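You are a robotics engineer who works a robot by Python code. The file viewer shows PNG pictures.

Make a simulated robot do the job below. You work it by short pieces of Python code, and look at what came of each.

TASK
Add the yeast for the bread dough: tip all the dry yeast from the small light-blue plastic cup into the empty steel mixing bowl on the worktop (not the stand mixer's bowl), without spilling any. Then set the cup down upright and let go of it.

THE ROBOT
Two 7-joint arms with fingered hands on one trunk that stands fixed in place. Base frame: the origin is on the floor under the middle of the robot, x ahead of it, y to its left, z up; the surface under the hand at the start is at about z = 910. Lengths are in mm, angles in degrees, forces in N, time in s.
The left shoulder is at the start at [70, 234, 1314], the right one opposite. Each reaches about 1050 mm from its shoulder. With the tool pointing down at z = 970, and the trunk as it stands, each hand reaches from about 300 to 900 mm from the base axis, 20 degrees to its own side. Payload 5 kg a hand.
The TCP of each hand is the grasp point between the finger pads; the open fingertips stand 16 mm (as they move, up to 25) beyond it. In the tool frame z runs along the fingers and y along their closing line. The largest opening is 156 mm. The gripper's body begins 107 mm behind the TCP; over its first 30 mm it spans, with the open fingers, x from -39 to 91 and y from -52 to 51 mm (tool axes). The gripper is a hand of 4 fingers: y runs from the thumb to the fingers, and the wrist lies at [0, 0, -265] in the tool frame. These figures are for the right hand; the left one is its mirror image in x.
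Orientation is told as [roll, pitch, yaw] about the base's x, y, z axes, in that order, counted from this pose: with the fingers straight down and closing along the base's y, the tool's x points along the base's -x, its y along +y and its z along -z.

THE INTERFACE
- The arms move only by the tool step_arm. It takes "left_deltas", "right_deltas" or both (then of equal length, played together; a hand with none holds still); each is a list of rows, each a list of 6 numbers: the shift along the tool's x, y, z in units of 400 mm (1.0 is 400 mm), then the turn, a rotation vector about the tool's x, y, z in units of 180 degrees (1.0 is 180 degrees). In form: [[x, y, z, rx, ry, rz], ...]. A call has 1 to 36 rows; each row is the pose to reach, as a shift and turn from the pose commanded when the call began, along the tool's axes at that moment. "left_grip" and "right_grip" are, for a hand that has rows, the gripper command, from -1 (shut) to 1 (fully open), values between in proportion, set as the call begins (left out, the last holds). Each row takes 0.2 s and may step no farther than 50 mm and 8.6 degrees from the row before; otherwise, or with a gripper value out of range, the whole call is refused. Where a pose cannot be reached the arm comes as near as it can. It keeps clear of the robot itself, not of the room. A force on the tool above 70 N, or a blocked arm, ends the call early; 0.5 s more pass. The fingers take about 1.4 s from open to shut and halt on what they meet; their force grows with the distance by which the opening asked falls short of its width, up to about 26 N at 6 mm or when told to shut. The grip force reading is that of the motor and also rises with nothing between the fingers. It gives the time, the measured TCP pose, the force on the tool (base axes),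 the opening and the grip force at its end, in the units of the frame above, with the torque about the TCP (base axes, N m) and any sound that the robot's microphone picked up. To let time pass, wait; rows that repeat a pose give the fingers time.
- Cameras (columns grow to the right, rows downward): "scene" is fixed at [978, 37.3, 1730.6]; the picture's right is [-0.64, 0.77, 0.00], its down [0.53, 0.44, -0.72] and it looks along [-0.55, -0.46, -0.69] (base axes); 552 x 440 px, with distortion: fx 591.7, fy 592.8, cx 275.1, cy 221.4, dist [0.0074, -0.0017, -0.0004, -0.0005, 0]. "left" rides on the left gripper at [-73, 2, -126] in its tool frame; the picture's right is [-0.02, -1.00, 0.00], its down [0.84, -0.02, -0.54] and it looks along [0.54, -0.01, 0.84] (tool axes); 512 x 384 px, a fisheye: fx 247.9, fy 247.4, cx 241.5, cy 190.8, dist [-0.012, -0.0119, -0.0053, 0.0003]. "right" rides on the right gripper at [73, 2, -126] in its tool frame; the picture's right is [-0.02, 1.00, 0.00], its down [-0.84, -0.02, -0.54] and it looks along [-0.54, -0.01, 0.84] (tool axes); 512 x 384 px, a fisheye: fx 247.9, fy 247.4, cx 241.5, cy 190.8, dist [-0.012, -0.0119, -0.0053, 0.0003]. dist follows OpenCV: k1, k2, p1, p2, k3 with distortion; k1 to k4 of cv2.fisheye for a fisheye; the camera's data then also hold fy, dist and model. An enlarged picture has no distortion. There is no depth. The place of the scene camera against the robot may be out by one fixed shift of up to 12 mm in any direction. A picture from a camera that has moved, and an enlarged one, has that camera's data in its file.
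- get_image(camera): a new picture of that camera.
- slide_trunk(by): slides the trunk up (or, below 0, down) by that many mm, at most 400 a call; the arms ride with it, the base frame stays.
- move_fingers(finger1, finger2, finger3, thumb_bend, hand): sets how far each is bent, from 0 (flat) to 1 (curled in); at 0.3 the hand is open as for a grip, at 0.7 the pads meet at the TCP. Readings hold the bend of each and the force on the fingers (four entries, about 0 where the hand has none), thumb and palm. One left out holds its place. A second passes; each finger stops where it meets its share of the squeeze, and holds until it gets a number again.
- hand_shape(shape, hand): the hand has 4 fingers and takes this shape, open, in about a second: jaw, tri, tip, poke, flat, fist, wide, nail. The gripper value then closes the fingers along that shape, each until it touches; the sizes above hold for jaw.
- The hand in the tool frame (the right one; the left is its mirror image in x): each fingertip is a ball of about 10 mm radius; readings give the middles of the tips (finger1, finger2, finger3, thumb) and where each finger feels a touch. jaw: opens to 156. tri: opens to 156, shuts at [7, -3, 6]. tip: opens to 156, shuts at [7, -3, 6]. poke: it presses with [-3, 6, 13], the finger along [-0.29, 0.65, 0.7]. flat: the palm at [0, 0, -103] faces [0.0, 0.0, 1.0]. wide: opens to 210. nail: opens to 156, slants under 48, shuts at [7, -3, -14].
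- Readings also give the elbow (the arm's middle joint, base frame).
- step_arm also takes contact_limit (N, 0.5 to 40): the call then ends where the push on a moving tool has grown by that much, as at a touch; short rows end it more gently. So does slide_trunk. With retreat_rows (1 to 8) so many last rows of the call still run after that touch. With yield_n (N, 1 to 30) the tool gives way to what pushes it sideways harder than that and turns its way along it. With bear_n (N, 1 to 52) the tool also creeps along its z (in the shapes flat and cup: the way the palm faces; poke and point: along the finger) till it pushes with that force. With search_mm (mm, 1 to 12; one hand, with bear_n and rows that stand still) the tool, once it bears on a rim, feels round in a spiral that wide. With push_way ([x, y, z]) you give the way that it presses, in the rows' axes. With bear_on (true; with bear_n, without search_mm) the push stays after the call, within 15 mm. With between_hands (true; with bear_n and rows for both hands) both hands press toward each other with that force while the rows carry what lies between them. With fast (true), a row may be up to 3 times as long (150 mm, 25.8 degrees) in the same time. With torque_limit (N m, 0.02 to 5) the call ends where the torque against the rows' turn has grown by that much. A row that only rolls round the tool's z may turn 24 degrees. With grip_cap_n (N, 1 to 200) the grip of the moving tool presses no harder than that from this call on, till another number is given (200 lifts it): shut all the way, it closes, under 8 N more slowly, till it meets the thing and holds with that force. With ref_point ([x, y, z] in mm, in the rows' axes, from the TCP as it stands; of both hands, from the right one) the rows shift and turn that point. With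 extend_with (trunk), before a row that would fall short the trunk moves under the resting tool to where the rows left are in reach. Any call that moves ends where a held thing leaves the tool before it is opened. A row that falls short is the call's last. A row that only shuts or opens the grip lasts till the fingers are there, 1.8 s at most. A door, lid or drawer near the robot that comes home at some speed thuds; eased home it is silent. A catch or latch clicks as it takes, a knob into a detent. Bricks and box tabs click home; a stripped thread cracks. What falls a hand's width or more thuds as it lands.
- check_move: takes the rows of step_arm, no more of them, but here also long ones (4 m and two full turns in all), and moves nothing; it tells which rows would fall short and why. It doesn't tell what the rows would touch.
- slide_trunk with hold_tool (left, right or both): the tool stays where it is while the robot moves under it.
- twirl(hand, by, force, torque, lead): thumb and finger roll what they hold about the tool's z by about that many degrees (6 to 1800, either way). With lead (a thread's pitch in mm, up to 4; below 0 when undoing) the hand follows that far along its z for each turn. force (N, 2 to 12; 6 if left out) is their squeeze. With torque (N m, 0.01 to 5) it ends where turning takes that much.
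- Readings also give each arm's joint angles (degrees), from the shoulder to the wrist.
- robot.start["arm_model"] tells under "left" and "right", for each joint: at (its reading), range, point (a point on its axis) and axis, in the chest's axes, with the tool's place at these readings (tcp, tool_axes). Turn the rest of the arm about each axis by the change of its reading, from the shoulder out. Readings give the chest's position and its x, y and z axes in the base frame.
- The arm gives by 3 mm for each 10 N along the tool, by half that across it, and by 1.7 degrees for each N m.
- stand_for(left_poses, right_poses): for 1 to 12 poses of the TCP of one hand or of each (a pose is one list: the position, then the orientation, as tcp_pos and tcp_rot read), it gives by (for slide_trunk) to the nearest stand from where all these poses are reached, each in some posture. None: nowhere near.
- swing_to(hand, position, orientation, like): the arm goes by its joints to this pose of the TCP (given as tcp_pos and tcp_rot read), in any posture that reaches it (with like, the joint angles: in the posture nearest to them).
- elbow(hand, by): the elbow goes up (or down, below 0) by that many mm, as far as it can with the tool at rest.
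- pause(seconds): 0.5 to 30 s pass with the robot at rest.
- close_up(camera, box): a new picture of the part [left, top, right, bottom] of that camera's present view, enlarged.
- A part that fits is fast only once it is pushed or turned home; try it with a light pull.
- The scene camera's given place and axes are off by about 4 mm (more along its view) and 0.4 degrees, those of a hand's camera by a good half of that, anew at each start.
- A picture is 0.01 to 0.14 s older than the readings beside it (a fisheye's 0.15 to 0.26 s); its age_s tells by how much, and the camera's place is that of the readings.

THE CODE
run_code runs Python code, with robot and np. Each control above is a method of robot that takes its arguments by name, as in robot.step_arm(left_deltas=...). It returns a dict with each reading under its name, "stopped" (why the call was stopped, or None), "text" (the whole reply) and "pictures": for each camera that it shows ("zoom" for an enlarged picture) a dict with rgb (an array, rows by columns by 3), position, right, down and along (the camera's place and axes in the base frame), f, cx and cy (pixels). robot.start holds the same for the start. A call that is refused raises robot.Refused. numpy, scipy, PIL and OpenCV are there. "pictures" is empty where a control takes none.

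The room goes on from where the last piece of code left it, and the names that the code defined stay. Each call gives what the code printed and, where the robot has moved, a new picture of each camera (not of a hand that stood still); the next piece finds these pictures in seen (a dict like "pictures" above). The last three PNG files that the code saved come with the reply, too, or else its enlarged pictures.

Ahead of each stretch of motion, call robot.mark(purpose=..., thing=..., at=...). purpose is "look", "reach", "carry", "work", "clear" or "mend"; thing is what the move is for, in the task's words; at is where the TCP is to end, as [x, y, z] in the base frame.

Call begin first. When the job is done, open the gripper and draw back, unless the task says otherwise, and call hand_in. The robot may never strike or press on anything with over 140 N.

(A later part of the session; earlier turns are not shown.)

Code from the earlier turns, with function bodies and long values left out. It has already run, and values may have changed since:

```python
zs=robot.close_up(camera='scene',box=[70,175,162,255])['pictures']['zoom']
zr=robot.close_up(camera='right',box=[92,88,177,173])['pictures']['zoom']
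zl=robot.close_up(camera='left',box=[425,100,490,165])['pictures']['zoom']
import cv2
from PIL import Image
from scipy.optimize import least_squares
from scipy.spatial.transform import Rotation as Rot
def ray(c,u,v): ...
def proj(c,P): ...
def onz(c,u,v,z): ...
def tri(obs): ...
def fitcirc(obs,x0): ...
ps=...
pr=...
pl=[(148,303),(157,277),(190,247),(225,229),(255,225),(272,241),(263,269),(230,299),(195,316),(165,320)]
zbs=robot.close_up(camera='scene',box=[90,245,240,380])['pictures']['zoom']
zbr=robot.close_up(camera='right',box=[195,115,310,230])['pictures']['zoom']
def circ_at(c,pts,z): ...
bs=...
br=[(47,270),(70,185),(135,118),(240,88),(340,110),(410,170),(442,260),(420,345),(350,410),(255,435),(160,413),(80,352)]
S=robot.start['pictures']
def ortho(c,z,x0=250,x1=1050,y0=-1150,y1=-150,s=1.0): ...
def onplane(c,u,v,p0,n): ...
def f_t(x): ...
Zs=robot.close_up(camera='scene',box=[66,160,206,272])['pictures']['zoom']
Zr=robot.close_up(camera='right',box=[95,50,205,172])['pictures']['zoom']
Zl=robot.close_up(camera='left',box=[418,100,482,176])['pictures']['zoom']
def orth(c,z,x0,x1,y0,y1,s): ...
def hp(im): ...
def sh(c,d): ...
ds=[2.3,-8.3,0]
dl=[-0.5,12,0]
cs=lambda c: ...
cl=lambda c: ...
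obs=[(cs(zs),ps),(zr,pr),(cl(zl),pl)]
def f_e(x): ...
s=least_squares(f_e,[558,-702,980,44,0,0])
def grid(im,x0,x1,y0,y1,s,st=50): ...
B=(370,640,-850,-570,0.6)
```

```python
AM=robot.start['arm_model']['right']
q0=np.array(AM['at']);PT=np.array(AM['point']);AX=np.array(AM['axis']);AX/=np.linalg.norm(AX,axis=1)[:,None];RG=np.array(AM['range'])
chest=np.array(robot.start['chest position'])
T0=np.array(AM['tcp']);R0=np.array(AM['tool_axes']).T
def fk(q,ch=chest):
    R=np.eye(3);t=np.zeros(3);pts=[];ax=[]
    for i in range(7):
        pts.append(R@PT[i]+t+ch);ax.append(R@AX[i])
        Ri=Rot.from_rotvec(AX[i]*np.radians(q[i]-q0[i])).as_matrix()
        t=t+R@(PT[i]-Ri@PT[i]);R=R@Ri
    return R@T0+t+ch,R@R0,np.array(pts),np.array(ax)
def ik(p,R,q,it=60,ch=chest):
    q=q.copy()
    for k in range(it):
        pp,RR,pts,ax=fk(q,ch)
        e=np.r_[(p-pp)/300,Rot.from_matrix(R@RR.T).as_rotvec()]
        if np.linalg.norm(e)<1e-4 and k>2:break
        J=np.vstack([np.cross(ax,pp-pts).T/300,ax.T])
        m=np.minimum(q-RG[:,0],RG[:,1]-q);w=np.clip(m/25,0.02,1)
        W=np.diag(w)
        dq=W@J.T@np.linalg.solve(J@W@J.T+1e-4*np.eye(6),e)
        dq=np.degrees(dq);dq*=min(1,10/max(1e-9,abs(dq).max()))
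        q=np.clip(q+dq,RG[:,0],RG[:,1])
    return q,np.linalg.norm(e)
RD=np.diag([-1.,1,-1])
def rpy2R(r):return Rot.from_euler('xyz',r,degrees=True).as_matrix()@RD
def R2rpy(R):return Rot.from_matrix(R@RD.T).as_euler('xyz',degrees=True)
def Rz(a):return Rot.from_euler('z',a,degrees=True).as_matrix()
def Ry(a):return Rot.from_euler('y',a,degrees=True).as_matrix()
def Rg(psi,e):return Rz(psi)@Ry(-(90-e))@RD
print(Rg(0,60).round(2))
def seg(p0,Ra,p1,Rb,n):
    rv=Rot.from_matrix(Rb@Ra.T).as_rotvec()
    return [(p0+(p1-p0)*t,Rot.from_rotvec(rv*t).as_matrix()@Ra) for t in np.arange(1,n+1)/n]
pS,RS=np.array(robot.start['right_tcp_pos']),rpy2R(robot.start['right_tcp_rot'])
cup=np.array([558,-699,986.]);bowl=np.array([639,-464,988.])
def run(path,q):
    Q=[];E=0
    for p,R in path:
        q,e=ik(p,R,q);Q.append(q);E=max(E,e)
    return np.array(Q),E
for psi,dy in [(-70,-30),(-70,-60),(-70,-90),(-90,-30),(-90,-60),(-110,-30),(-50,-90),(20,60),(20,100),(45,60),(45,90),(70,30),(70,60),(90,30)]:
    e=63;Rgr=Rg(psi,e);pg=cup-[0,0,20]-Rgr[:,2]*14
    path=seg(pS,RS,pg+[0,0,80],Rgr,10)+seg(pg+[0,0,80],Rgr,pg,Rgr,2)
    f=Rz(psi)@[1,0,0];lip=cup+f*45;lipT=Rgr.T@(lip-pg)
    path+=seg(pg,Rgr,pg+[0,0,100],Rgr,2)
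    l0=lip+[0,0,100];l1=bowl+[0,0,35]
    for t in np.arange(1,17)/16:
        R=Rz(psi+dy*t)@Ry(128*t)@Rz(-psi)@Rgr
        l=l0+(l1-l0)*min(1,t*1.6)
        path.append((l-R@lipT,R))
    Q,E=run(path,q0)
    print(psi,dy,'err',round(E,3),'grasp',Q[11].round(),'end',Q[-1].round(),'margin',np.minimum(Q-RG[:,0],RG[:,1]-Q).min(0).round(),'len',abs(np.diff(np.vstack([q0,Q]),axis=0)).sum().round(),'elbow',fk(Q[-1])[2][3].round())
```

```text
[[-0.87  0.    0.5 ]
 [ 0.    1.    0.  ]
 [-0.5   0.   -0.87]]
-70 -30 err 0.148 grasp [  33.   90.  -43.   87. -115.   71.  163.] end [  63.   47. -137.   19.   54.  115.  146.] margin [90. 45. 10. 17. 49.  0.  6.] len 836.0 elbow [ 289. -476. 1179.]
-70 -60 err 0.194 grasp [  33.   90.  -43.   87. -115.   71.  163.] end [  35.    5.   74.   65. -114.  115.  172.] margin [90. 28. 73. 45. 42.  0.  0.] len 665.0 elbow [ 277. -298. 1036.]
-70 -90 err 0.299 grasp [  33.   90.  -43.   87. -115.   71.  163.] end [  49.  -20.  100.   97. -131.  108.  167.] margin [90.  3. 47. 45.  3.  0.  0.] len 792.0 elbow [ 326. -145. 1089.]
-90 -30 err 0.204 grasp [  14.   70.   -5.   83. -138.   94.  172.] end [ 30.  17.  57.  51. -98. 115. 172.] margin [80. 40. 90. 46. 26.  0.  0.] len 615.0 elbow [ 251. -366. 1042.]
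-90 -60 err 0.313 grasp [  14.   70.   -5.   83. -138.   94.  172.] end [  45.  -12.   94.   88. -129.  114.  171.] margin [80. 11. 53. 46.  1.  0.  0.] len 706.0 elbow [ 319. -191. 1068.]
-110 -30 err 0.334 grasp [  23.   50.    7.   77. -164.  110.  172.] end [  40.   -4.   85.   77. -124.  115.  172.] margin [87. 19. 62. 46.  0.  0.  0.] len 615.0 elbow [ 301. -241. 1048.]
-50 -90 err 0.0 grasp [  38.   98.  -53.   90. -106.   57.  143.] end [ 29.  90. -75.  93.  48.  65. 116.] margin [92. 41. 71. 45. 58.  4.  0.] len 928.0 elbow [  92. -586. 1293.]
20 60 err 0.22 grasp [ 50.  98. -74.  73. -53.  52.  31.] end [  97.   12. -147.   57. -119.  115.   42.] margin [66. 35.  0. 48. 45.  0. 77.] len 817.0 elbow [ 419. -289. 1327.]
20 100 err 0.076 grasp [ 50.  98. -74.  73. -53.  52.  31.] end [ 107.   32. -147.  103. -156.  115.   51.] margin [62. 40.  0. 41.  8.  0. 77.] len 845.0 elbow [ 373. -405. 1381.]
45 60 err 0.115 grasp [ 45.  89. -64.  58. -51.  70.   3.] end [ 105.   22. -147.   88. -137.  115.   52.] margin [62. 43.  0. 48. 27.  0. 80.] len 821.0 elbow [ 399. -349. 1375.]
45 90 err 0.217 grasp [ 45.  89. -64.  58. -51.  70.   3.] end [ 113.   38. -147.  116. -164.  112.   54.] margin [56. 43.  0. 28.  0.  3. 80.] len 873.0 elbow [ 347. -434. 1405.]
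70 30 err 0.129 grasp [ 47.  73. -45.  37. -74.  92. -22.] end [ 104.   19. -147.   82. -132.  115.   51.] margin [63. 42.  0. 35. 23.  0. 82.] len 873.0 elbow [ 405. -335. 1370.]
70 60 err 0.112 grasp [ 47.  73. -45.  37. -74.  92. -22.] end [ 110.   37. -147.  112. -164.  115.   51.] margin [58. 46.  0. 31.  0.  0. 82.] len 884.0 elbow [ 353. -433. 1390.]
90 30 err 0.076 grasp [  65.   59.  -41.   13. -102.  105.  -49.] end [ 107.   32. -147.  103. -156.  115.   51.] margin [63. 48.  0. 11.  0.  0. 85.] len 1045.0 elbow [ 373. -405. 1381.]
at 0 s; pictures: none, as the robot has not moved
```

```python
import time
def rod(a,th):
    K=np.array([[0,-a[2],a[1]],[a[2],0,-a[0]],[-a[1],a[0],0]]);return np.eye(3)+np.sin(th)*K+(1-np.cos(th))*K@K
def fk(q,ch=chest):
    R=np.eye(3);t=np.zeros(3);pts=np.zeros((7,3));ax=np.zeros((7,3));d=np.radians(q-q0)
    for i in range(7):
        pts[i]=R@PT[i]+t+ch;ax[i]=R@AX[i]
        Ri=rod(AX[i],d[i]);t=t+R@(PT[i]-Ri@PT[i]);R=R@Ri
    return R@T0+t+ch,R@R0,pts,ax
def logR(R):return cv2.Rodrigues(R)[0].ravel()
def ik(p,R,q,it=25,ch=chest):
    q=q.copy()
    for k in range(it):
        pp,RR,pts,ax=fk(q,ch)
        e=np.r_[(p-pp)/300,logR(R@RR.T)]
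        if np.linalg.norm(e)<5e-4:break
        J=np.vstack([np.cross(ax,pp-pts).T/300,ax.T])
        m=np.minimum(q-RG[:,0],RG[:,1]-q);w=np.clip(m/25,0.02,1)
        W=np.diag(w)
        dq=W@J.T@np.linalg.solve(J@W@J.T+1e-4*np.eye(6),e)
        dq=np.degrees(dq);dq*=min(1,10/max(1e-9,abs(dq).max()))
        q=np.clip(q+dq,RG[:,0],RG[:,1])
    return q,np.linalg.norm(e)
res=[];t0=time.time()
for e in (63,117):
  for psi in range(-180,180,20):
    Rgr=Rg(psi,e);pg=cup-[0,0,20]-Rgr[:,2]*14
    if abs(((psi-(-30))+180)%360-180)>130: continue
    pa=seg(pS,RS,pg+[0,0,80],Rgr,8)+seg(pg+[0,0,80],Rgr,pg,Rgr,1)+seg(pg,Rgr,pg+[0,0,100],Rgr,1)
    Qa,Ea=run(pa,q0)
    if Ea>0.003: continue
    for phi in (-40,-20,0,20,40):
      ph=psi+phi+(180 if e>90 else 0)
      f=Rz(ph)@[1,0,0];lip=cup+f*45;lipT=Rgr.T@(lip-pg)
      for dy in range(-150,151,30):
        l0=lip+[0,0,100];l1=bowl+[0,0,35];path=[]
        for t in np.arange(1,13)/12:
            R=Rz(ph+dy*min(1,t*1.3))@Ry(125*t)@Rz(-ph)@Rgr
            l=l0+(l1-l0)*min(1,t*1.6)
            path.append((l-R@lipT,R))
        wr=path[-1][0]-265*path[-1][1][:,2]
        if np.linalg.norm(wr-[70,-234,1314])>740: continue
        q=Qa[-1];Q=[];ok=True
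        for p,R in path:
            q,er=ik(p,R,q);Q.append(q)
            if er>0.003: ok=False;break
        if not ok: continue
        Q=np.vstack([q0,Qa,Q]);mg=np.minimum(Q[3:]-RG[:,0],RG[:,1]-Q[3:]).min()
        res.append((np.linalg.norm(np.diff(Q[10:],axis=0),axis=1).sum().round(),np.linalg.norm(np.diff(Q[:11],axis=0),axis=1).sum().round(),e,psi,phi,dy,mg.round(),Q[9].round(),Q[-1].round(),wr.round(),abs(np.diff(Q[10:],axis=0)).max().round()))
print(time.time()-t0,len(res))
res.sort(key=lambda r:2*r[0]+r[1])
for r_ in [r_ for r_ in res if r_[6]>=6 and r_[2]==63][:25]:print(*r_)
print()
for r_ in [r_ for r_ in res if r_[6]>=6 and r_[2]==117][:15]:print(*r_)
```

```text
6.543359041213989 101
152.0 141.0 63 -60 -40 0 18.0 [  36.   94.  -48.   89. -111.   64.  154.] [ 28.  69. -59.  58.  16.  89. 112.] [ 512. -714. 1008.] 12.0
156.0 141.0 63 -60 -20 -30 12.0 [  36.   94.  -48.   89. -111.   64.  154.] [ 11.  64. -27.  60.  -3.  84. 137.] [ 502. -714. 1026.] 16.0
165.0 140.0 63 -40 -40 -30 21.0 [ 41. 100. -58.  90. -99.  51. 129.] [ 29.  80. -70.  75.  32.  77.  99.] [ 471. -689. 1008.] 17.0
179.0 157.0 63 0 -40 -60 23.0 [ 50. 102. -74.  82. -65.  44.  61.] [ 22.  67. -48.  57.   9.  88. 115.] [ 512. -714. 1008.] 16.0
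208.0 143.0 63 -20 -40 -60 23.0 [ 46. 102. -67.  87. -83.  43.  96.] [ 37.  87. -83.  89.  46.  69.  87.] [ 434. -656. 1008.] 23.0
215.0 140.0 63 -40 -20 -60 12.0 [ 41. 100. -58.  90. -99.  51. 129.] [ 13.  82. -52.  79.  28.  72. 117.] [ 461. -686. 1026.] 27.0
230.0 157.0 63 0 -20 -90 13.0 [ 50. 102. -74.  82. -65.  44.  61.] [ 10.  62. -24.  59.  -6.  84. 138.] [ 502. -714. 1026.] 20.0
240.0 141.0 63 -60 -40 -30 14.0 [  36.   94.  -48.   89. -111.   64.  154.] [  65.   92. -112.  100.   58.   62.   74.] [ 404. -618. 1008.] 26.0
229.0 172.0 63 20 -40 -90 21.0 [ 51.  98. -75.  73. -53.  52.  31.] [ 20.  79. -58.  74.  29.  77. 101.] [ 471. -689. 1008.] 24.0
238.0 172.0 63 20 40 120 23.0 [ 51.  98. -75.  73. -53.  52.  31.] [  55.   94.  -97.   96. -110.  -57.  -44.] [ 370. -545. 1008.] 24.0
267.0 157.0 63 0 -40 -90 23.0 [ 50. 102. -74.  82. -65.  44.  61.] [ 51.  92. -98. 100.  58.  62.  73.] [ 404. -618. 1008.] 31.0
275.0 143.0 63 -20 -20 -90 11.0 [ 46. 102. -67.  87. -83.  43.  96.] [ 29.  91. -74.  93.  46.  64. 102.] [ 425. -652. 1026.] 31.0
277.0 157.0 63 0 40 150 23.0 [ 50. 102. -74.  82. -65.  44.  61.] [   2.   93.  -43.   89. -121.  -62.  -30.] [ 389. -591. 1008.] 40.0
278.0 184.0 63 40 -40 -120 17.0 [ 46.  91. -68.  61. -50.  66.   8.] [ 27.  87. -72.  89.  45.  69.  87.] [ 434. -656. 1008.] 31.0
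292.0 172.0 63 20 20 150 23.0 [ 51.  98. -75.  73. -53.  52.  31.] [  14.   98.  -58.   97. -109.  -56.  -57.] [ 369. -556. 1026.] 46.0
294.0 172.0 63 20 -20 -120 11.0 [ 51.  98. -75.  73. -53.  52.  31.] [  7.  81. -45.  79.  27.  72. 118.] [ 461. -686. 1026.] 36.0
337.0 157.0 63 0 -20 -120 10.0 [ 50. 102. -74.  82. -65.  44.  61.] [ 50.  95. -95. 104.  59.  57.  89.] [ 396. -612. 1026.] 35.0
338.0 172.0 63 20 -40 -120 23.0 [ 51.  98. -75.  73. -53.  52.  31.] [  76.   96. -121.  110.   70.   56.   59.] [ 381. -574. 1008.] 43.0
336.0 197.0 63 60 -40 -150 13.0 [ 43.  80. -53.  46. -62.  83. -12.] [ 35.  92. -83. 100.  59.  63.  73.] [ 404. -618. 1008.] 38.0
344.0 184.0 63 40 -20 -150 10.0 [ 46.  91. -68.  61. -50.  66.   8.] [ 23.  91. -68.  93.  46.  64. 102.] [ 425. -652. 1026.] 43.0
415.0 172.0 63 20 -20 -150 8.0 [ 51.  98. -75.  73. -53.  52.  31.] [  91.  100. -133.  113.   69.   47.   75.] [ 374. -567. 1026.] 44.0

132.0 146.0 117 80 -20 0 11.0 [-45. 114.  16.  75. -92.  70.  13.] [ -7.  53.   2.  71. -18.  73. -37.] [ 461. -686. 1026.] 10.0
123.0 168.0 117 100 -40 0 11.0 [ -31.  103.   11.   84. -104.   67.   -4.] [  2.  22.  33.  73. -60.  80. -38.] [ 434. -656. 1008.] 10.0
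152.0 139.0 117 60 -20 0 11.0 [-55. 121.  19.  64. -81.  75.  25.] [-11.  23.  30.  87. -53.  60. -23.] [ 396. -612. 1026.] 11.0
154.0 139.0 117 60 0 -30 11.0 [-55. 121.  19.  64. -81.  75.  25.] [-19.  32.  24.  91. -39.  51. -13.] [ 392. -607. 1033.] 12.0
151.0 146.0 117 80 -40 30 11.0 [-45. 114.  16.  75. -92.  70.  13.] [  8.  29.  27.  61. -55.  90. -40.] [ 471. -689. 1008.] 16.0
140.0 168.0 117 100 -20 -30 11.0 [ -31.  103.   11.   84. -104.   67.   -4.] [-14.  42.  16.  80. -30.  63. -33.] [ 425. -652. 1026.] 11.0
160.0 146.0 117 80 -20 -30 11.0 [-45. 114.  16.  75. -92.  70.  13.] [-14.  15.  32.  96. -58.  50. -23.] [ 374. -567. 1026.] 15.0
170.0 146.0 117 80 -40 0 11.0 [-45. 114.  16.  75. -92.  70.  13.] [ -8.   9.  36.  91. -63.  59. -40.] [ 381. -574. 1008.] 14.0
186.0 139.0 117 60 -40 30 11.0 [-55. 121.  19.  64. -81.  75.  25.] [ -5.  17.  34.  83. -59.  68. -39.] [ 404. -618. 1008.] 16.0
174.0 168.0 117 100 -40 -30 11.0 [ -31.  103.   11.   84. -104.   67.   -4.] [-10.   2.  36.  99. -66.  48. -43.] [ 366. -528. 1008.] 16.0
192.0 139.0 117 60 -40 60 11.0 [-55. 121.  19.  64. -81.  75.  25.] [ 17.  36.  15.  47. -50. 100. -43.] [ 512. -714. 1008.] 17.0
192.0 139.0 117 60 20 -60 11.0 [-55. 121.  19.  64. -81.  75.  25.] [-26.  40.  18.  94. -21.  45.  -8.] [ 389. -601. 1026.] 15.0
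191.0 146.0 117 80 -40 -30 11.0 [-45. 114.  16.  75. -92.  70.  13.] [ -33.   30.   23.  112. -143.  -15.   58.] [ 360. -430. 1008.] 17.0
191.0 146.0 117 80 0 -60 11.0 [-45. 114.  16.  75. -92.  70.  13.] [-19.  20.  28.  98. -51.  43.  -9.] [ 371. -562. 1033.] 17.0
199.0 146.0 117 80 0 -30 6.0 [-45. 114.  16.  75. -92.  70.  13.] [-60. 102.   6.  84.  49.  77. -58.] [ 455. -683. 1033.] 26.0
at 0 s; pictures: none, as the robot has not moved
```

```python
pc,Rc=pS.copy(),RS.copy()
def rows(path,p0=None,R0_=None):
    p0=pc if p0 is None else p0;R0_=Rc if R0_ is None else R0_
    return [list(map(float,np.r_[R0_.T@(p-p0)/400,Rot.from_matrix(R0_.T@R).as_rotvec()/np.pi])) for p,R in path]
def ease(n):
    t=np.arange(1,n+1)/n;return 0.35*t+0.65*(3*t*t-2*t**3)
def segE(p0,Ra,p1,Rb,n):
    rv=Rot.from_matrix(Rb@Ra.T).as_rotvec()
    return [(p0+(p1-p0)*t,Rot.from_rotvec(rv*t).as_matrix()@Ra) for t in ease(n)]
def steps(path):
    P=[(pc,Rc)]+list(path)
    return max(np.linalg.norm(b[0]-a[0]) for a,b in zip(P,P[1:])).round(1),max(np.degrees(np.linalg.norm(logR(b[1]@a[1].T))) for a,b in zip(P,P[1:])).round(1)
KEYS=['clock','stopped','right_tcp_pos','right_tcp_rot','right_force','right_torque','right_width','right_grasp_force','right_bend','right_finger forces','right_fingertips','right_joint angles','right_elbow','chest position']
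def go(path,**k):
    global pc,Rc,last
    print('steps',len(path),steps(path))
    last=robot.step_arm(right_deltas=rows(path),**k)
    if last['stopped'] is None: pc,Rc=path[-1][0].copy(),path[-1][1].copy()
    else: pc,Rc=np.array(last['right_tcp_pos']),rpy2R(last['right_tcp_rot'])
    print('\n'.join(l for l in last['text'].split('\n') if not l.startswith('left')))
    print('cmd',pc.round(1),R2rpy(Rc).round(1))
    return last
psi,e=-55,62
Rgr=Rg(psi,e);fw=Rz(psi)@[1,0,0]
pg=cup-[0,0,19]+2*fw-Rgr[:,2]*14
pre=pg-80*Rgr[:,2]+[0,0,10]
for phi,dy in [(-25,-15),(-25,-30),(-30,-5)]:
    ph=psi+phi;lip=cup+Rz(ph)@[46,0,0];lipT=Rgr.T@(lip-pg)
    path=seg(pS,RS,pre,Rgr,6)+[(pg,Rgr),(pg+[0,0,100],Rgr)]
    l0=lip+[0,0,100];l1=bowl+[0,0,45]
    for t in np.arange(1,17)/16:
        R=Rz(ph+dy*min(1,t*1.5))@Ry(130*t)@Rz(-ph)@Rgr
        l=l0+(l1-l0)*min(1,t*1.8);path.append((l-R@lipT,R))
    print(phi,dy,robot.check_move(right_deltas=rows(path))['text'])
    Q,E=run(path,q0);print(E,Q[6].round(),Q[-1].round(),(path[-1][0]-265*path[-1][1][:,2]).round(),path[-1][0].round())
print(pg,pre)
```

```text
-25 -15 every row is in reach
right fingertips at the last pose, as now bent (base frame): [[703.0, -517.0, 1127.0], [720.0, -512.0, 1086.0], [567.0, -451.0, 1030.0], [550.0, -456.0, 1070.0]]
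0.00033346382227608266 [  39.   96.  -53.   90. -110.   60.  149.] [ 36.  50. -38.  30. -13. 109. 139.] [ 560. -737. 1012.] [ 635. -491. 1076.]
-25 -30 every row is in reach
right fingertips at the last pose, as now bent (base frame): [[687.0, -532.0, 1127.0], [705.0, -531.0, 1086.0], [572.0, -433.0, 1030.0], [555.0, -434.0, 1070.0]]
0.00033346382227608266 [  39.   96.  -53.   90. -110.   60.  149.] [ 18.  72. -49.  65.  18.  83. 123.] [ 492. -707. 1012.] [ 628. -489. 1076.]
-30 -5 every row is in reach
right fingertips at the last pose, as now bent (base frame): [[703.0, -515.0, 1131.0], [722.0, -509.0, 1092.0], [571.0, -453.0, 1026.0], [552.0, -459.0, 1065.0]]
0.0004018674771712628 [  39.   96.  -53.   90. -110.   60.  149.] [ 46.  48. -60.  20.  -0. 115. 132.] [ 575. -740. 1008.] [ 637. -491. 1076.]
[ 555.37726331 -695.25434382  979.3612663 ] [ 533.83503723 -664.48885659 1059.99707373]
at 0 s; pictures: scene
```

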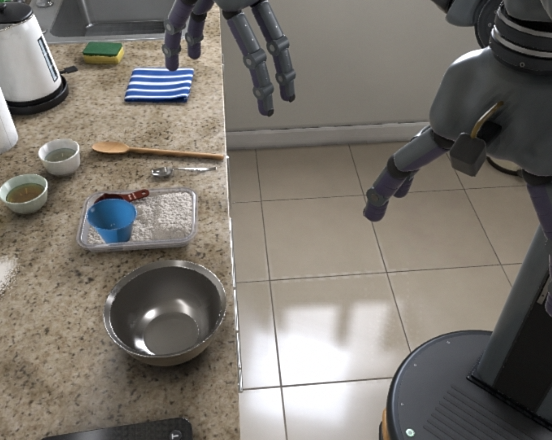

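```python
robot.mark(purpose='reach',thing='small light-blue plastic cup',at=pg.round().tolist())
go(segE(pc,Rc,pre,Rgr,12),right_grip=0.45)
```

```text
steps 12 (np.float64(34.4), np.float64(6.7))
clock: 3.0
right_tcp_pos: [535.5, -664.9, 1060.5]
right_tcp_rot: [0.0, -27.8, -55.0]
right_force: [-0.3, -0.1, -0.8]
right_torque: [0.02, 0.02, 0.01]
right_width: 110.1
right_grasp_force: 0.1
right_shape: jaw
right_bend: [0.41, 0.41, 0.41, 0.42]
right_finger forces: [0.1, 0.1, 0.0, 0.0, 0.1, 0.0]
right_fingertips: [[21.7, 66.4, 5.9], [-21.9, 66.5, 5.7], [-21.2, -65.8, 6.4], [22.1, -66.0, 5.9]]
right_joint angles: [29.8, 106.7, -40.3, 98.7, -101.5, 63.3, 150.9]
right_elbow: [51.6, -577.3, 1398.1]
right joints allow a turn about the tool's z of: [20.0, -320.0]
trunk travel left (down, up): [-700.0, 240.0]
chest position: [-1.0, 0.3, 1315.0]
chest axes: [[1.0, 0.0, 0.0], [0.0, 1.0, 0.0002], [0.0, -0.0002, 1.0]]
cmd [ 533.8 -664.5 1060. ] [  0. -28. -55.]
at 3 s; pictures: scene, right
```

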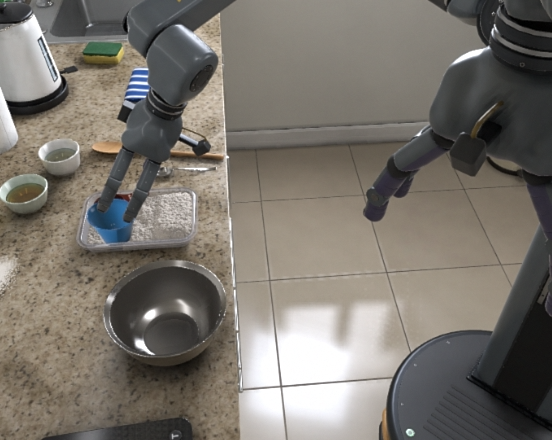

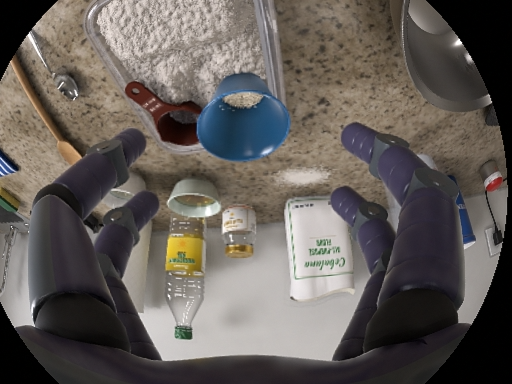

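```python
V1=dict(seen)
z1=robot.close_up(camera='right',box=[185,58,305,178])['pictures']['zoom']
z1b=robot.close_up(camera='right',box=[110,20,310,190])['pictures']['zoom']
z1s=robot.close_up(camera='scene',box=[60,60,260,260])['pictures']['zoom']
print({a:(b if a!='rgb' else b.shape) for a,b in z1.items()})
```

```text
{'position': array([ 464.8, -561.3, 1137.9]), 'right': array([0.8314, 0.5556, 0.0113]), 'down': array([ 0.2625, -0.4104,  0.8733]), 'along': array([ 0.4899, -0.7231, -0.487 ]), 'f': 908.7, 'cx': 240.4, 'cy': 559.0, 'age_s': 0.195, 'rgb': (512, 512, 3)}
at 3 s; pictures: 023_zoom.png, 024_zoom.png, 025_zoom.png
```

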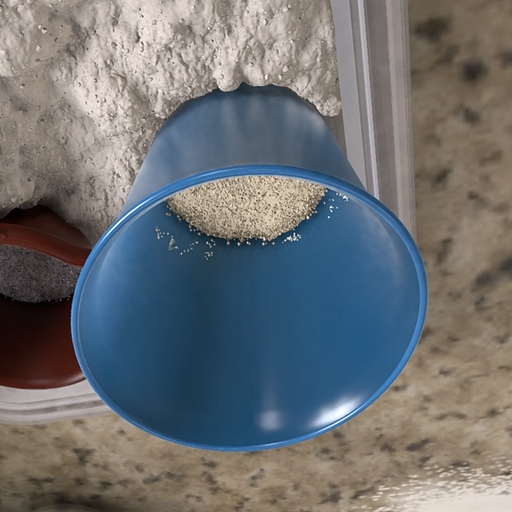

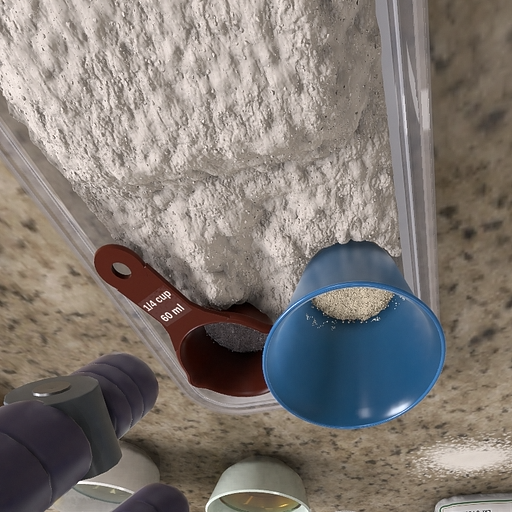

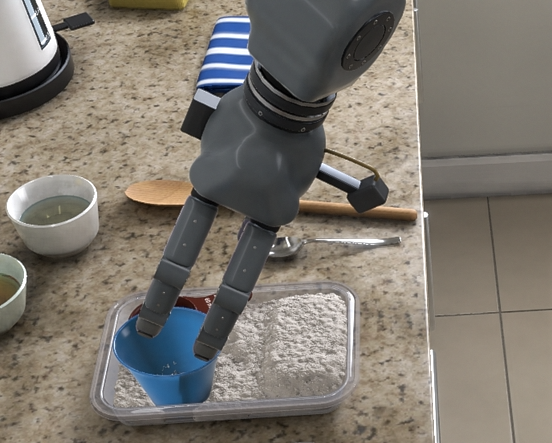

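```python
p1=[(71,322),(85,263),(125,212),(185,177),(250,165),(320,173),(380,202),(415,245),(428,300),(413,352),(375,399),(315,435),(245,451),(170,441),(110,409),(80,365)]
def fit_e(obs):
    def f_e(x):
        res=[]
        for i,(c,pts) in enumerate(obs):
            for u,v in pts:
                d=onz(c,u,v,x[2])-x[:3];a=np.arctan2(d[1],d[0])
                res.append(np.linalg.norm(d)-x[3]-x[4]*np.cos(2*a)-x[5]*np.sin(2*a))
        return res
    s=least_squares(f_e,[558,-702,980,44,0,0]);return s.x.round(1),s.fun.round(1)
print(fit_e([(z1,p1),(zr,pr)]))
print(fit_e([(z1,p1),(zr,pr),(cs(zs),ps)]))
for z in (975,980,985,990):print(z,circ_at(z1,p1,z)[0],circ_at(zr,pr,z)[0],circ_at(cs(zs),ps,z)[0])
print('hole',tri([(z1b,122,269),(zr,189,98)]),'spout',tri([(z1b,191,385),(zr,96,221)]))
for z in (900,905,910):
  o=[]
  for (cx,cy) in [(640,-640),(660,-700),(420,-780),(690,-620),(545,-590)]:
    T=hp(orth(S['right'],z,cx-25,cx+25,cy-25,cy+25,0.5));I=hp(orth(V1['right'],z,cx-45,cx+45,cy-45,cy+45,0.5))
    m=cv2.matchTemplate(I,T,cv2.TM_CCOEFF_NORMED);i,j=np.unravel_index(m.argmax(),m.shape)
    o.append((float(-(i-40)*.5),float(-(j-40)*.5),round(float(m.max()),2)))
  print(z,o)
# hand outline in tool frame
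pm,Rm=np.array(last['right_tcp_pos']),rpy2R(last['right_tcp_rot'])
for nm,(u,v),y in [('box a',(181,130),20),('box b',(197,88),-20),('box c',(200,138),20),('body',(190,175),0),('wrist l',(247,20),0),('wrist r',(404,10),0),('cam',(388,195),0),('tip',(150,332),66),('tip',(204,353),66)]:
    P=onplane(cs(z1s),u,v,pm+Rm[:,1]*y,Rm[:,1]);print(nm,(Rm.T@(P-pm)).round())
```

```text
(array([ 560.5, -700.3,  980.9,   45. ,   -2.4,   -1.6]), array([-0.5, -0.1,  0.5,  1.1,  1.1,  1.2,  1.4,  1.2,  1.4,  1.3,  0.9,
        0.5,  0.7, -0.1, -0.2, -0.8,  0.8,  0.4,  0.5,  0.1, -1.5, -2. ,
       -2.7, -2. , -1.1, -1. , -0.7, -0.4]))
(array([ 557.9, -697.3,  985.8,   44.1,   -2.4,   -1.6]), array([-1.1, -0.2,  0.7,  1.6,  1.9,  2. ,  2.1,  1.7,  1.5,  1. ,  0.2,
       -0.9, -1.2, -2.1, -1.8, -1.8,  1.4,  0.7,  0.5, -0.2, -2. , -2.5,
       -2.6, -1.5, -0.1,  0.2,  0.6,  0.7, -0. ,  1.5,  1.3,  0.8,  1. ,
        0.3, -0.6, -0.9, -1.4, -0.8, -0. , -0.1]))
975 [ 564.5 -704.3   47.4] [ 562.3 -704.5   44.7] [ 551.5 -709.3   45. ]
980 [ 561.5 -699.9   45.9] [ 560.4 -702.1   44.2] [ 554.3 -704.3   44.7]
985 [ 558.4 -695.5   44.5] [ 558.4 -699.6   43.7] [ 557.1 -699.3   44.4]
990 [ 555.3 -691.1   43. ] [ 556.5 -697.1   43.2] [ 559.9 -694.3   44.1]
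hole (array([ 457.46619481, -740.14245803,  939.64895111]), [np.float64(0.8), np.float64(0.8)]) spout (array([ 508.17980737, -798.2230596 ,  943.48632116]), [np.float64(0.3), np.float64(0.3)])
900 [(4.0, 6.0, 0.75), (4.0, 4.0, 0.83), (-3.0, 0.5, 0.68), (5.0, 6.5, 0.74), (4.0, 5.0, 0.34)]
905 [(2.5, 5.5, 0.79), (2.5, 5.0, 0.84), (-1.5, 2.5, 0.71), (3.5, 6.5, 0.78), (3.5, 5.0, 0.38)]
910 [(1.0, 5.5, 0.83), (1.0, 5.5, 0.85), (-0.5, 4.5, 0.71), (1.5, 6.0, 0.77), (3.0, 5.0, 0.39)]
box a [ -54.   20. -142.]
box b [ -56.  -20. -151.]
box c [ -40.   20. -143.]
body [-37.  -0. -91.]
wrist l [ -42.    0. -235.]
wrist r [  46.    0. -296.]
cam [  97.   -0. -151.]
tip [-18.  66.  11.]
tip [25. 66. 10.]
at 3 s; pictures: none, as the robot has not moved
```

```python
cup=np.array([559,-697,984.])
pg=cup-[0,0,19]+2*fw-Rgr[:,2]*6
off=np.array(last['right_tcp_pos'])-pc;print('off',off)
robot.mark(purpose='reach',thing='small light-blue plastic cup',at=pg.round().tolist())
go(segE(pc,Rc,pg-off*0.8,Rgr,6))
V2=last['pictures']
ok=last['stopped'] is None and np.linalg.norm(last['right_force'])<3 and max(last['right_finger forces'])<0.6
print(ok)
```

```text
off [ 1.66496277 -0.41114341  0.50292627]
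steps 6 (np.float64(21.1), np.float64(0.0))
clock: 4.7
right_tcp_pos: [556.1, -694.5, 970.8]
right_tcp_rot: [0.0, -27.8, -54.8]
right_force: [0.1, -0.3, -0.7]
right_torque: [0.0, -0.02, 0.02]
right_width: 110.1
right_grasp_force: 0.0
right_shape: jaw
right_bend: [0.41, 0.41, 0.41, 0.42]
right_finger forces: [0.0, 0.1, 0.0, 0.0, 0.0, 0.0]
right_fingertips: [[21.7, 66.4, 5.9], [-21.9, 66.5, 5.7], [-21.2, -65.8, 6.4], [22.1, -66.0, 5.9]]
right_joint angles: [25.7, 96.6, -41.7, 89.3, -108.4, 58.0, 149.9]
right_elbow: [84.0, -583.9, 1339.3]
right joints allow a turn about the tool's z of: [20.0, -320.0]
trunk travel left (down, up): [-700.0, 240.0]
chest position: [-0.8, 0.1, 1315.1]
chest axes: [[1.0, 0.0, -0.0002], [0.0, 1.0, 0.0003], [0.0002, -0.0003, 1.0]]
cmd [ 557.2 -696.   969.9] [  0. -28. -55.]
True
at 5 s; pictures: scene, right
```

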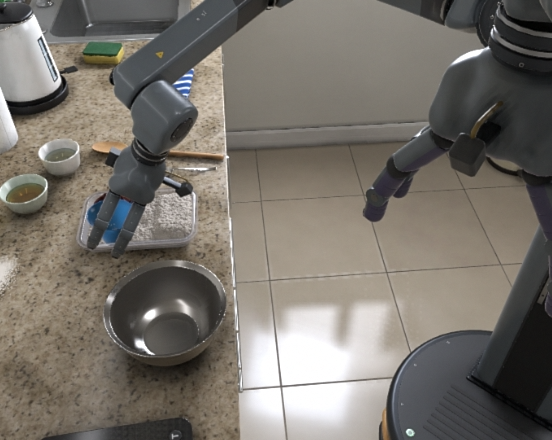

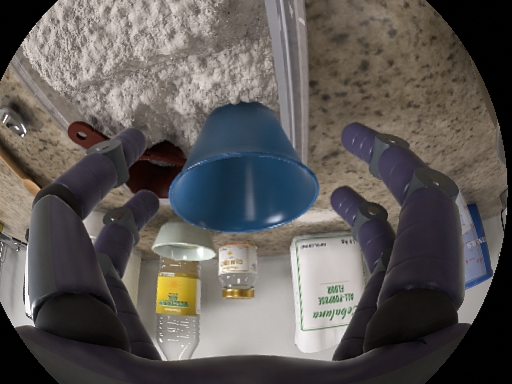

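```python
z2=robot.close_up(camera='right',box=[155,80,335,260])['pictures']['zoom']
z2s=robot.close_up(camera='scene',box=[70,170,180,270])['pictures']['zoom']
pm,Rm=np.array(last['right_tcp_pos']),rpy2R(last['right_tcp_rot'])
print([(pm+Rm@t).round() for t in np.array(last['right_fingertips'])])
def rim(c0,n=60):
    a=np.linspace(0,2*np.pi,n);r_=44.4-2.4*np.cos(2*a)-1.6*np.sin(2*a);return c0+np.c_[r_*np.cos(a),r_*np.sin(a),0*a]
im=z2['rgb'].copy()
for u,v in proj(z2,rim(cup)):cv2.circle(im,(int(u),int(v)),1,(255,0,0),-1)
Image.fromarray(np.hstack([im,cv2.resize(z2s['rgb'],(int(z2s['rgb'].shape[1]*512/z2s['rgb'].shape[0]),512))])).save('a.png')
```

```text
[array([ 601., -643.,  955.]), array([ 623., -674.,  976.]), array([ 515., -750.,  975.]), array([ 492., -719.,  955.])]
at 5 s; pictures: a.png
```

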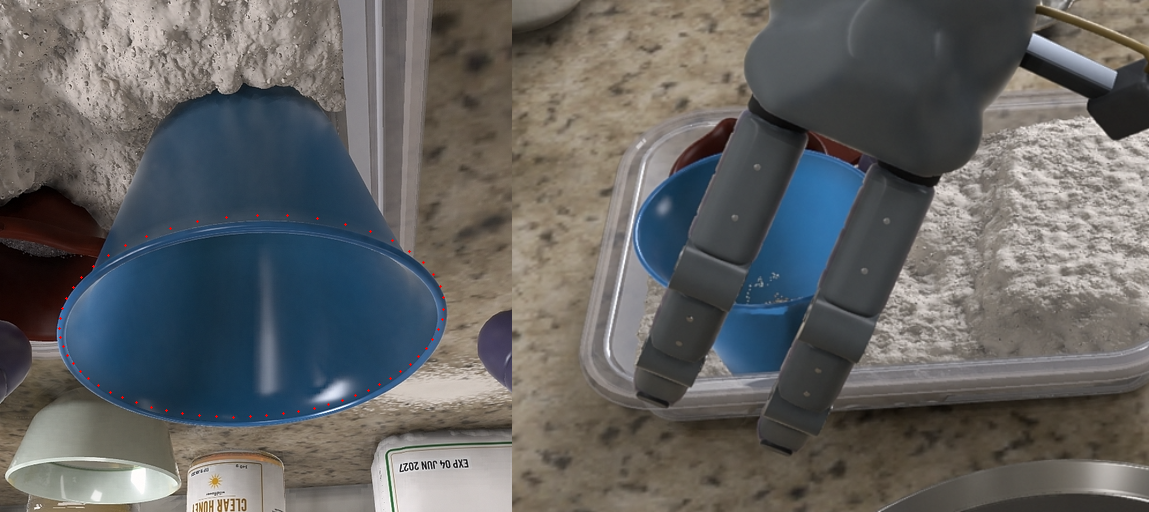

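```python
cup=np.array([559,-697,986.])
go([(pc,Rc)],right_grip=-1,grip_cap_n=8)
```

```text
steps 1 (np.float64(0.0), np.float64(0.0))
clock: 7.8
right_tcp_pos: [556.0, -694.3, 971.0]
right_tcp_rot: [0.0, -27.8, -55.0]
right_force: [-0.8, 0.1, 1.1]
right_mean force: [-0.11, -0.05, 0.11]
right_torque: [0.01, -0.01, 0.0]
right_width: 55.4
right_grasp_force: 7.8
right_shape: jaw
right_bend: [0.56, 0.53, 0.53, 0.58]
right_finger forces: [4.3, 4.1, 4.4, 0.1, 4.2, 0.0]
right_fingertips: [[21.5, 36.1, 6.2], [-22.3, 41.1, 5.4], [-21.5, -41.7, 6.3], [21.7, -32.6, 5.7]]
right_touch: [[19.0, 30.1, 7.5], [-20.8, 36.0, 2.7], [-21.1, -34.4, 2.4], [18.1, -26.6, 5.0]]
right_joint angles: [25.7, 96.7, -41.7, 89.4, -108.4, 58.0, 150.0]
right_elbow: [84.0, -583.9, 1339.3]
right joints allow a turn about the tool's z of: [20.0, -320.0]
trunk travel left (down, up): [-700.0, 240.0]
chest position: [-0.7, 0.3, 1315.1]
chest axes: [[1.0, 0.0, -0.0002], [0.0, 1.0, 0.0002], [0.0002, -0.0002, 1.0]]
cmd [ 557.2 -696.   969.9] [  0. -28. -55.]
at 8 s; pictures: scene, right
```

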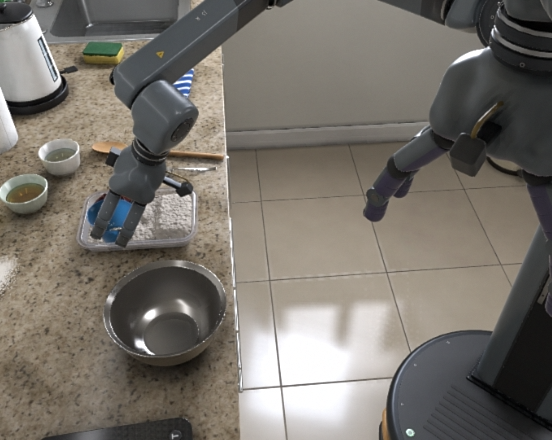

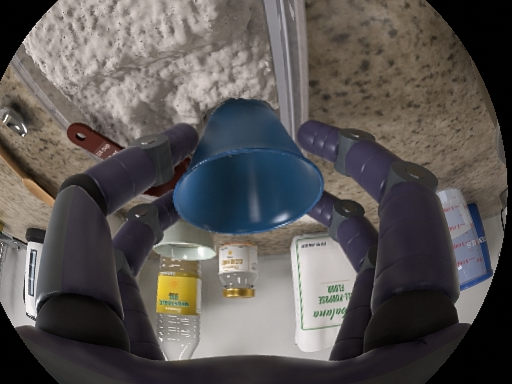

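```python
V3=dict(seen);L3=last
z3=robot.close_up(camera='right',box=[155,80,335,260])['pictures']['zoom']
z3s=robot.close_up(camera='scene',box=[70,170,180,270])['pictures']['zoom']
Image.fromarray(np.hstack([z2['rgb'],z3['rgb']])).save('a.png')
Image.fromarray(np.hstack([z2s['rgb'],z3s['rgb']])).save('b.png')
```

```text
at 11 s; pictures: a.png, b.png
```

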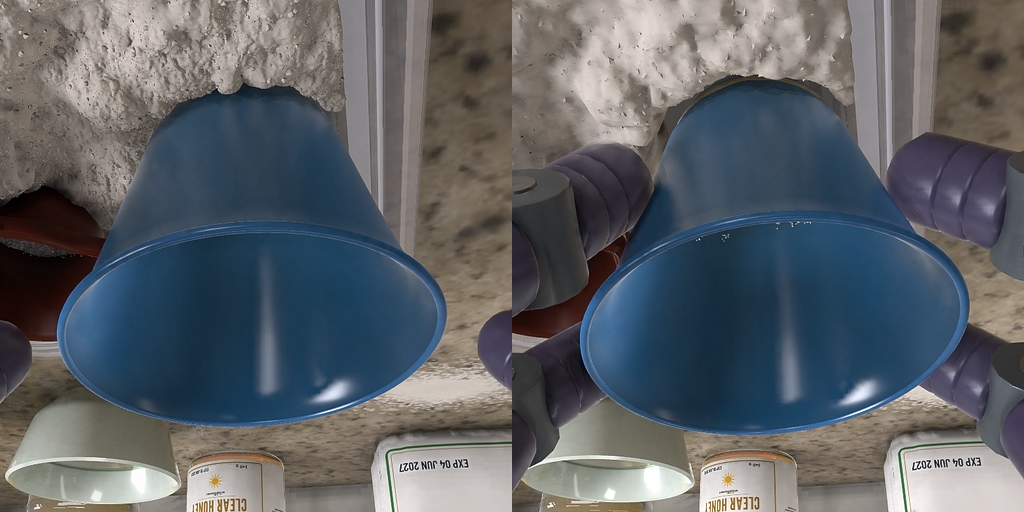

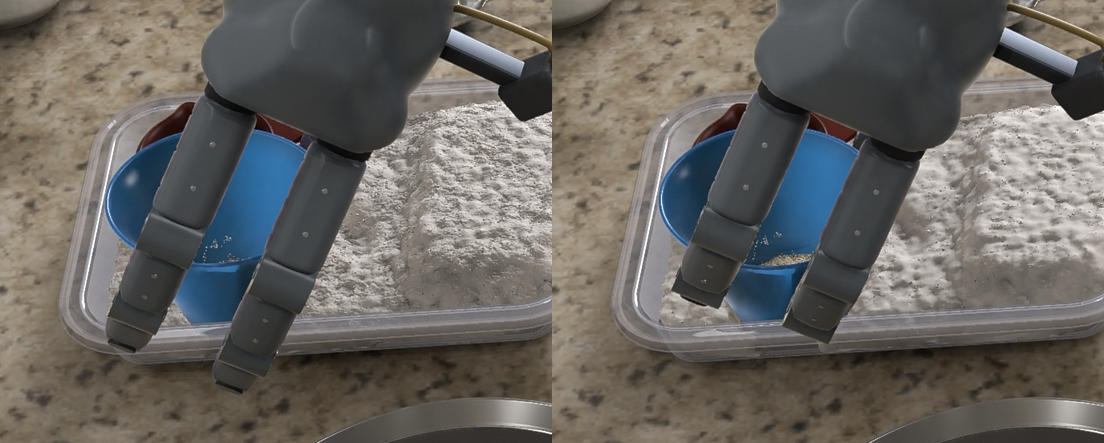

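```python
up=pc+[0,0,105]
robot.mark(purpose='carry',thing='small light-blue plastic cup',at=up.round().tolist())
go([(pc+np.array([0,0,105.])*s,Rc) for s in (0.03,0.10,0.22,0.40,0.60,0.79,0.93,1.0)])
V4=last['pictures'];L4=last
z4=robot.close_up(camera='right',box=[155,80,335,260])['pictures']['zoom']
z4s=robot.close_up(camera='scene',box=[50,120,200,270])['pictures']['zoom']
```

```text
steps 8 (np.float64(21.0), np.float64(0.0))
clock: 13.0
right_tcp_pos: [556.3, -696.5, 1075.1]
right_tcp_rot: [0.0, -27.7, -54.9]
right_force: [-0.6, 0.1, -0.3]
right_torque: [-0.02, -0.02, 0.01]
right_width: 51.1
right_grasp_force: 7.4
right_shape: jaw
right_bend: [0.58, 0.55, 0.55, 0.59]
right_finger forces: [4.7, 6.1, 5.7, 0.0, 4.5, 0.0]
right_fingertips: [[22.7, 34.1, 5.7], [-22.8, 39.1, 5.5], [-21.7, -39.4, 6.4], [22.4, -30.4, 4.7]]
right_touch: [[17.2, 27.7, 5.2], [-20.4, 32.9, 3.2], [-20.8, -32.0, 3.1], [16.9, -23.4, 4.6]]
right_joint angles: [29.5, 101.9, -36.1, 91.2, -102.4, 66.5, 145.0]
right_elbow: [65.8, -580.5, 1373.1]
right joints allow a turn about the tool's z of: [20.0, -310.0]
trunk travel left (down, up): [-700.0, 240.0]
chest position: [-0.8, 0.2, 1315.0]
chest axes: [[1.0, 0.0, -0.0002], [0.0, 1.0, 0.0003], [0.0002, -0.0003, 1.0]]
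cmd [ 557.2 -696.  1074.9] [  0. -28. -55.]
at 13 s; pictures: scene, right, 035_zoom.png, 036_zoom.png
```

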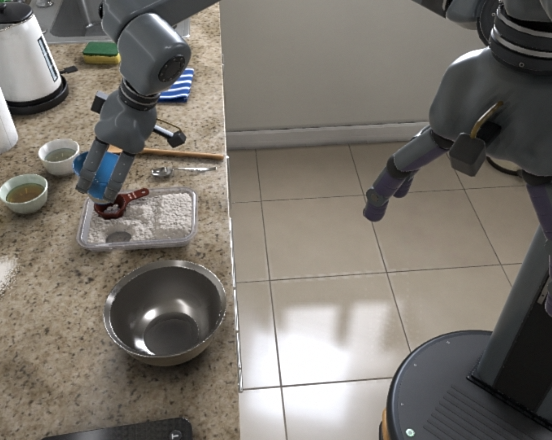

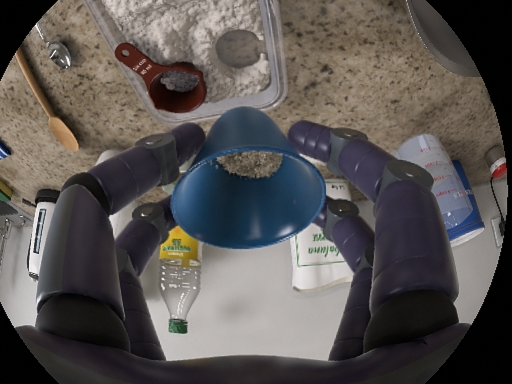

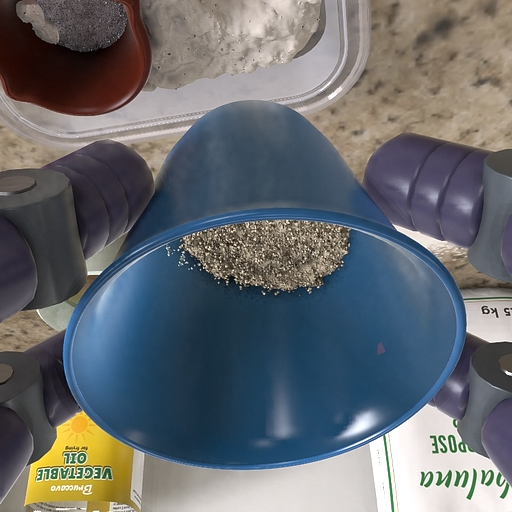

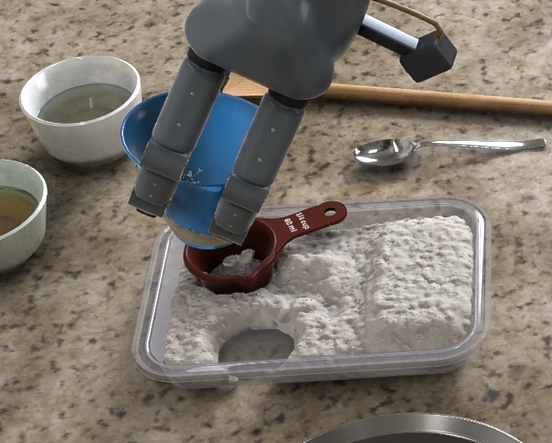

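```python
z5=robot.close_up(camera='right',box=[155,80,335,260])['pictures']['zoom']
z5s=robot.close_up(camera='scene',box=[68,140,160,232])['pictures']['zoom']
z5r=robot.close_up(camera='right',box=[140,20,290,130])['pictures']['zoom']
z5l=robot.close_up(camera='left',box=[435,105,505,175])['pictures']['zoom']
Image.fromarray(np.hstack([z4['rgb'],z5['rgb']])).save('a.png')
Image.fromarray(z5s['rgb']).resize((z5s['rgb'].shape[1]*2,z5s['rgb'].shape[0]*2),Image.LANCZOS).save('b.png')
h=512
Image.fromarray(np.hstack([cv2.resize(z5r['rgb'],(int(z5r['rgb'].shape[1]*h/z5r['rgb'].shape[0]),h)),z5l['rgb']])).save('c.png')
```

```text
at 13 s; pictures: a.png, b.png, c.png
```

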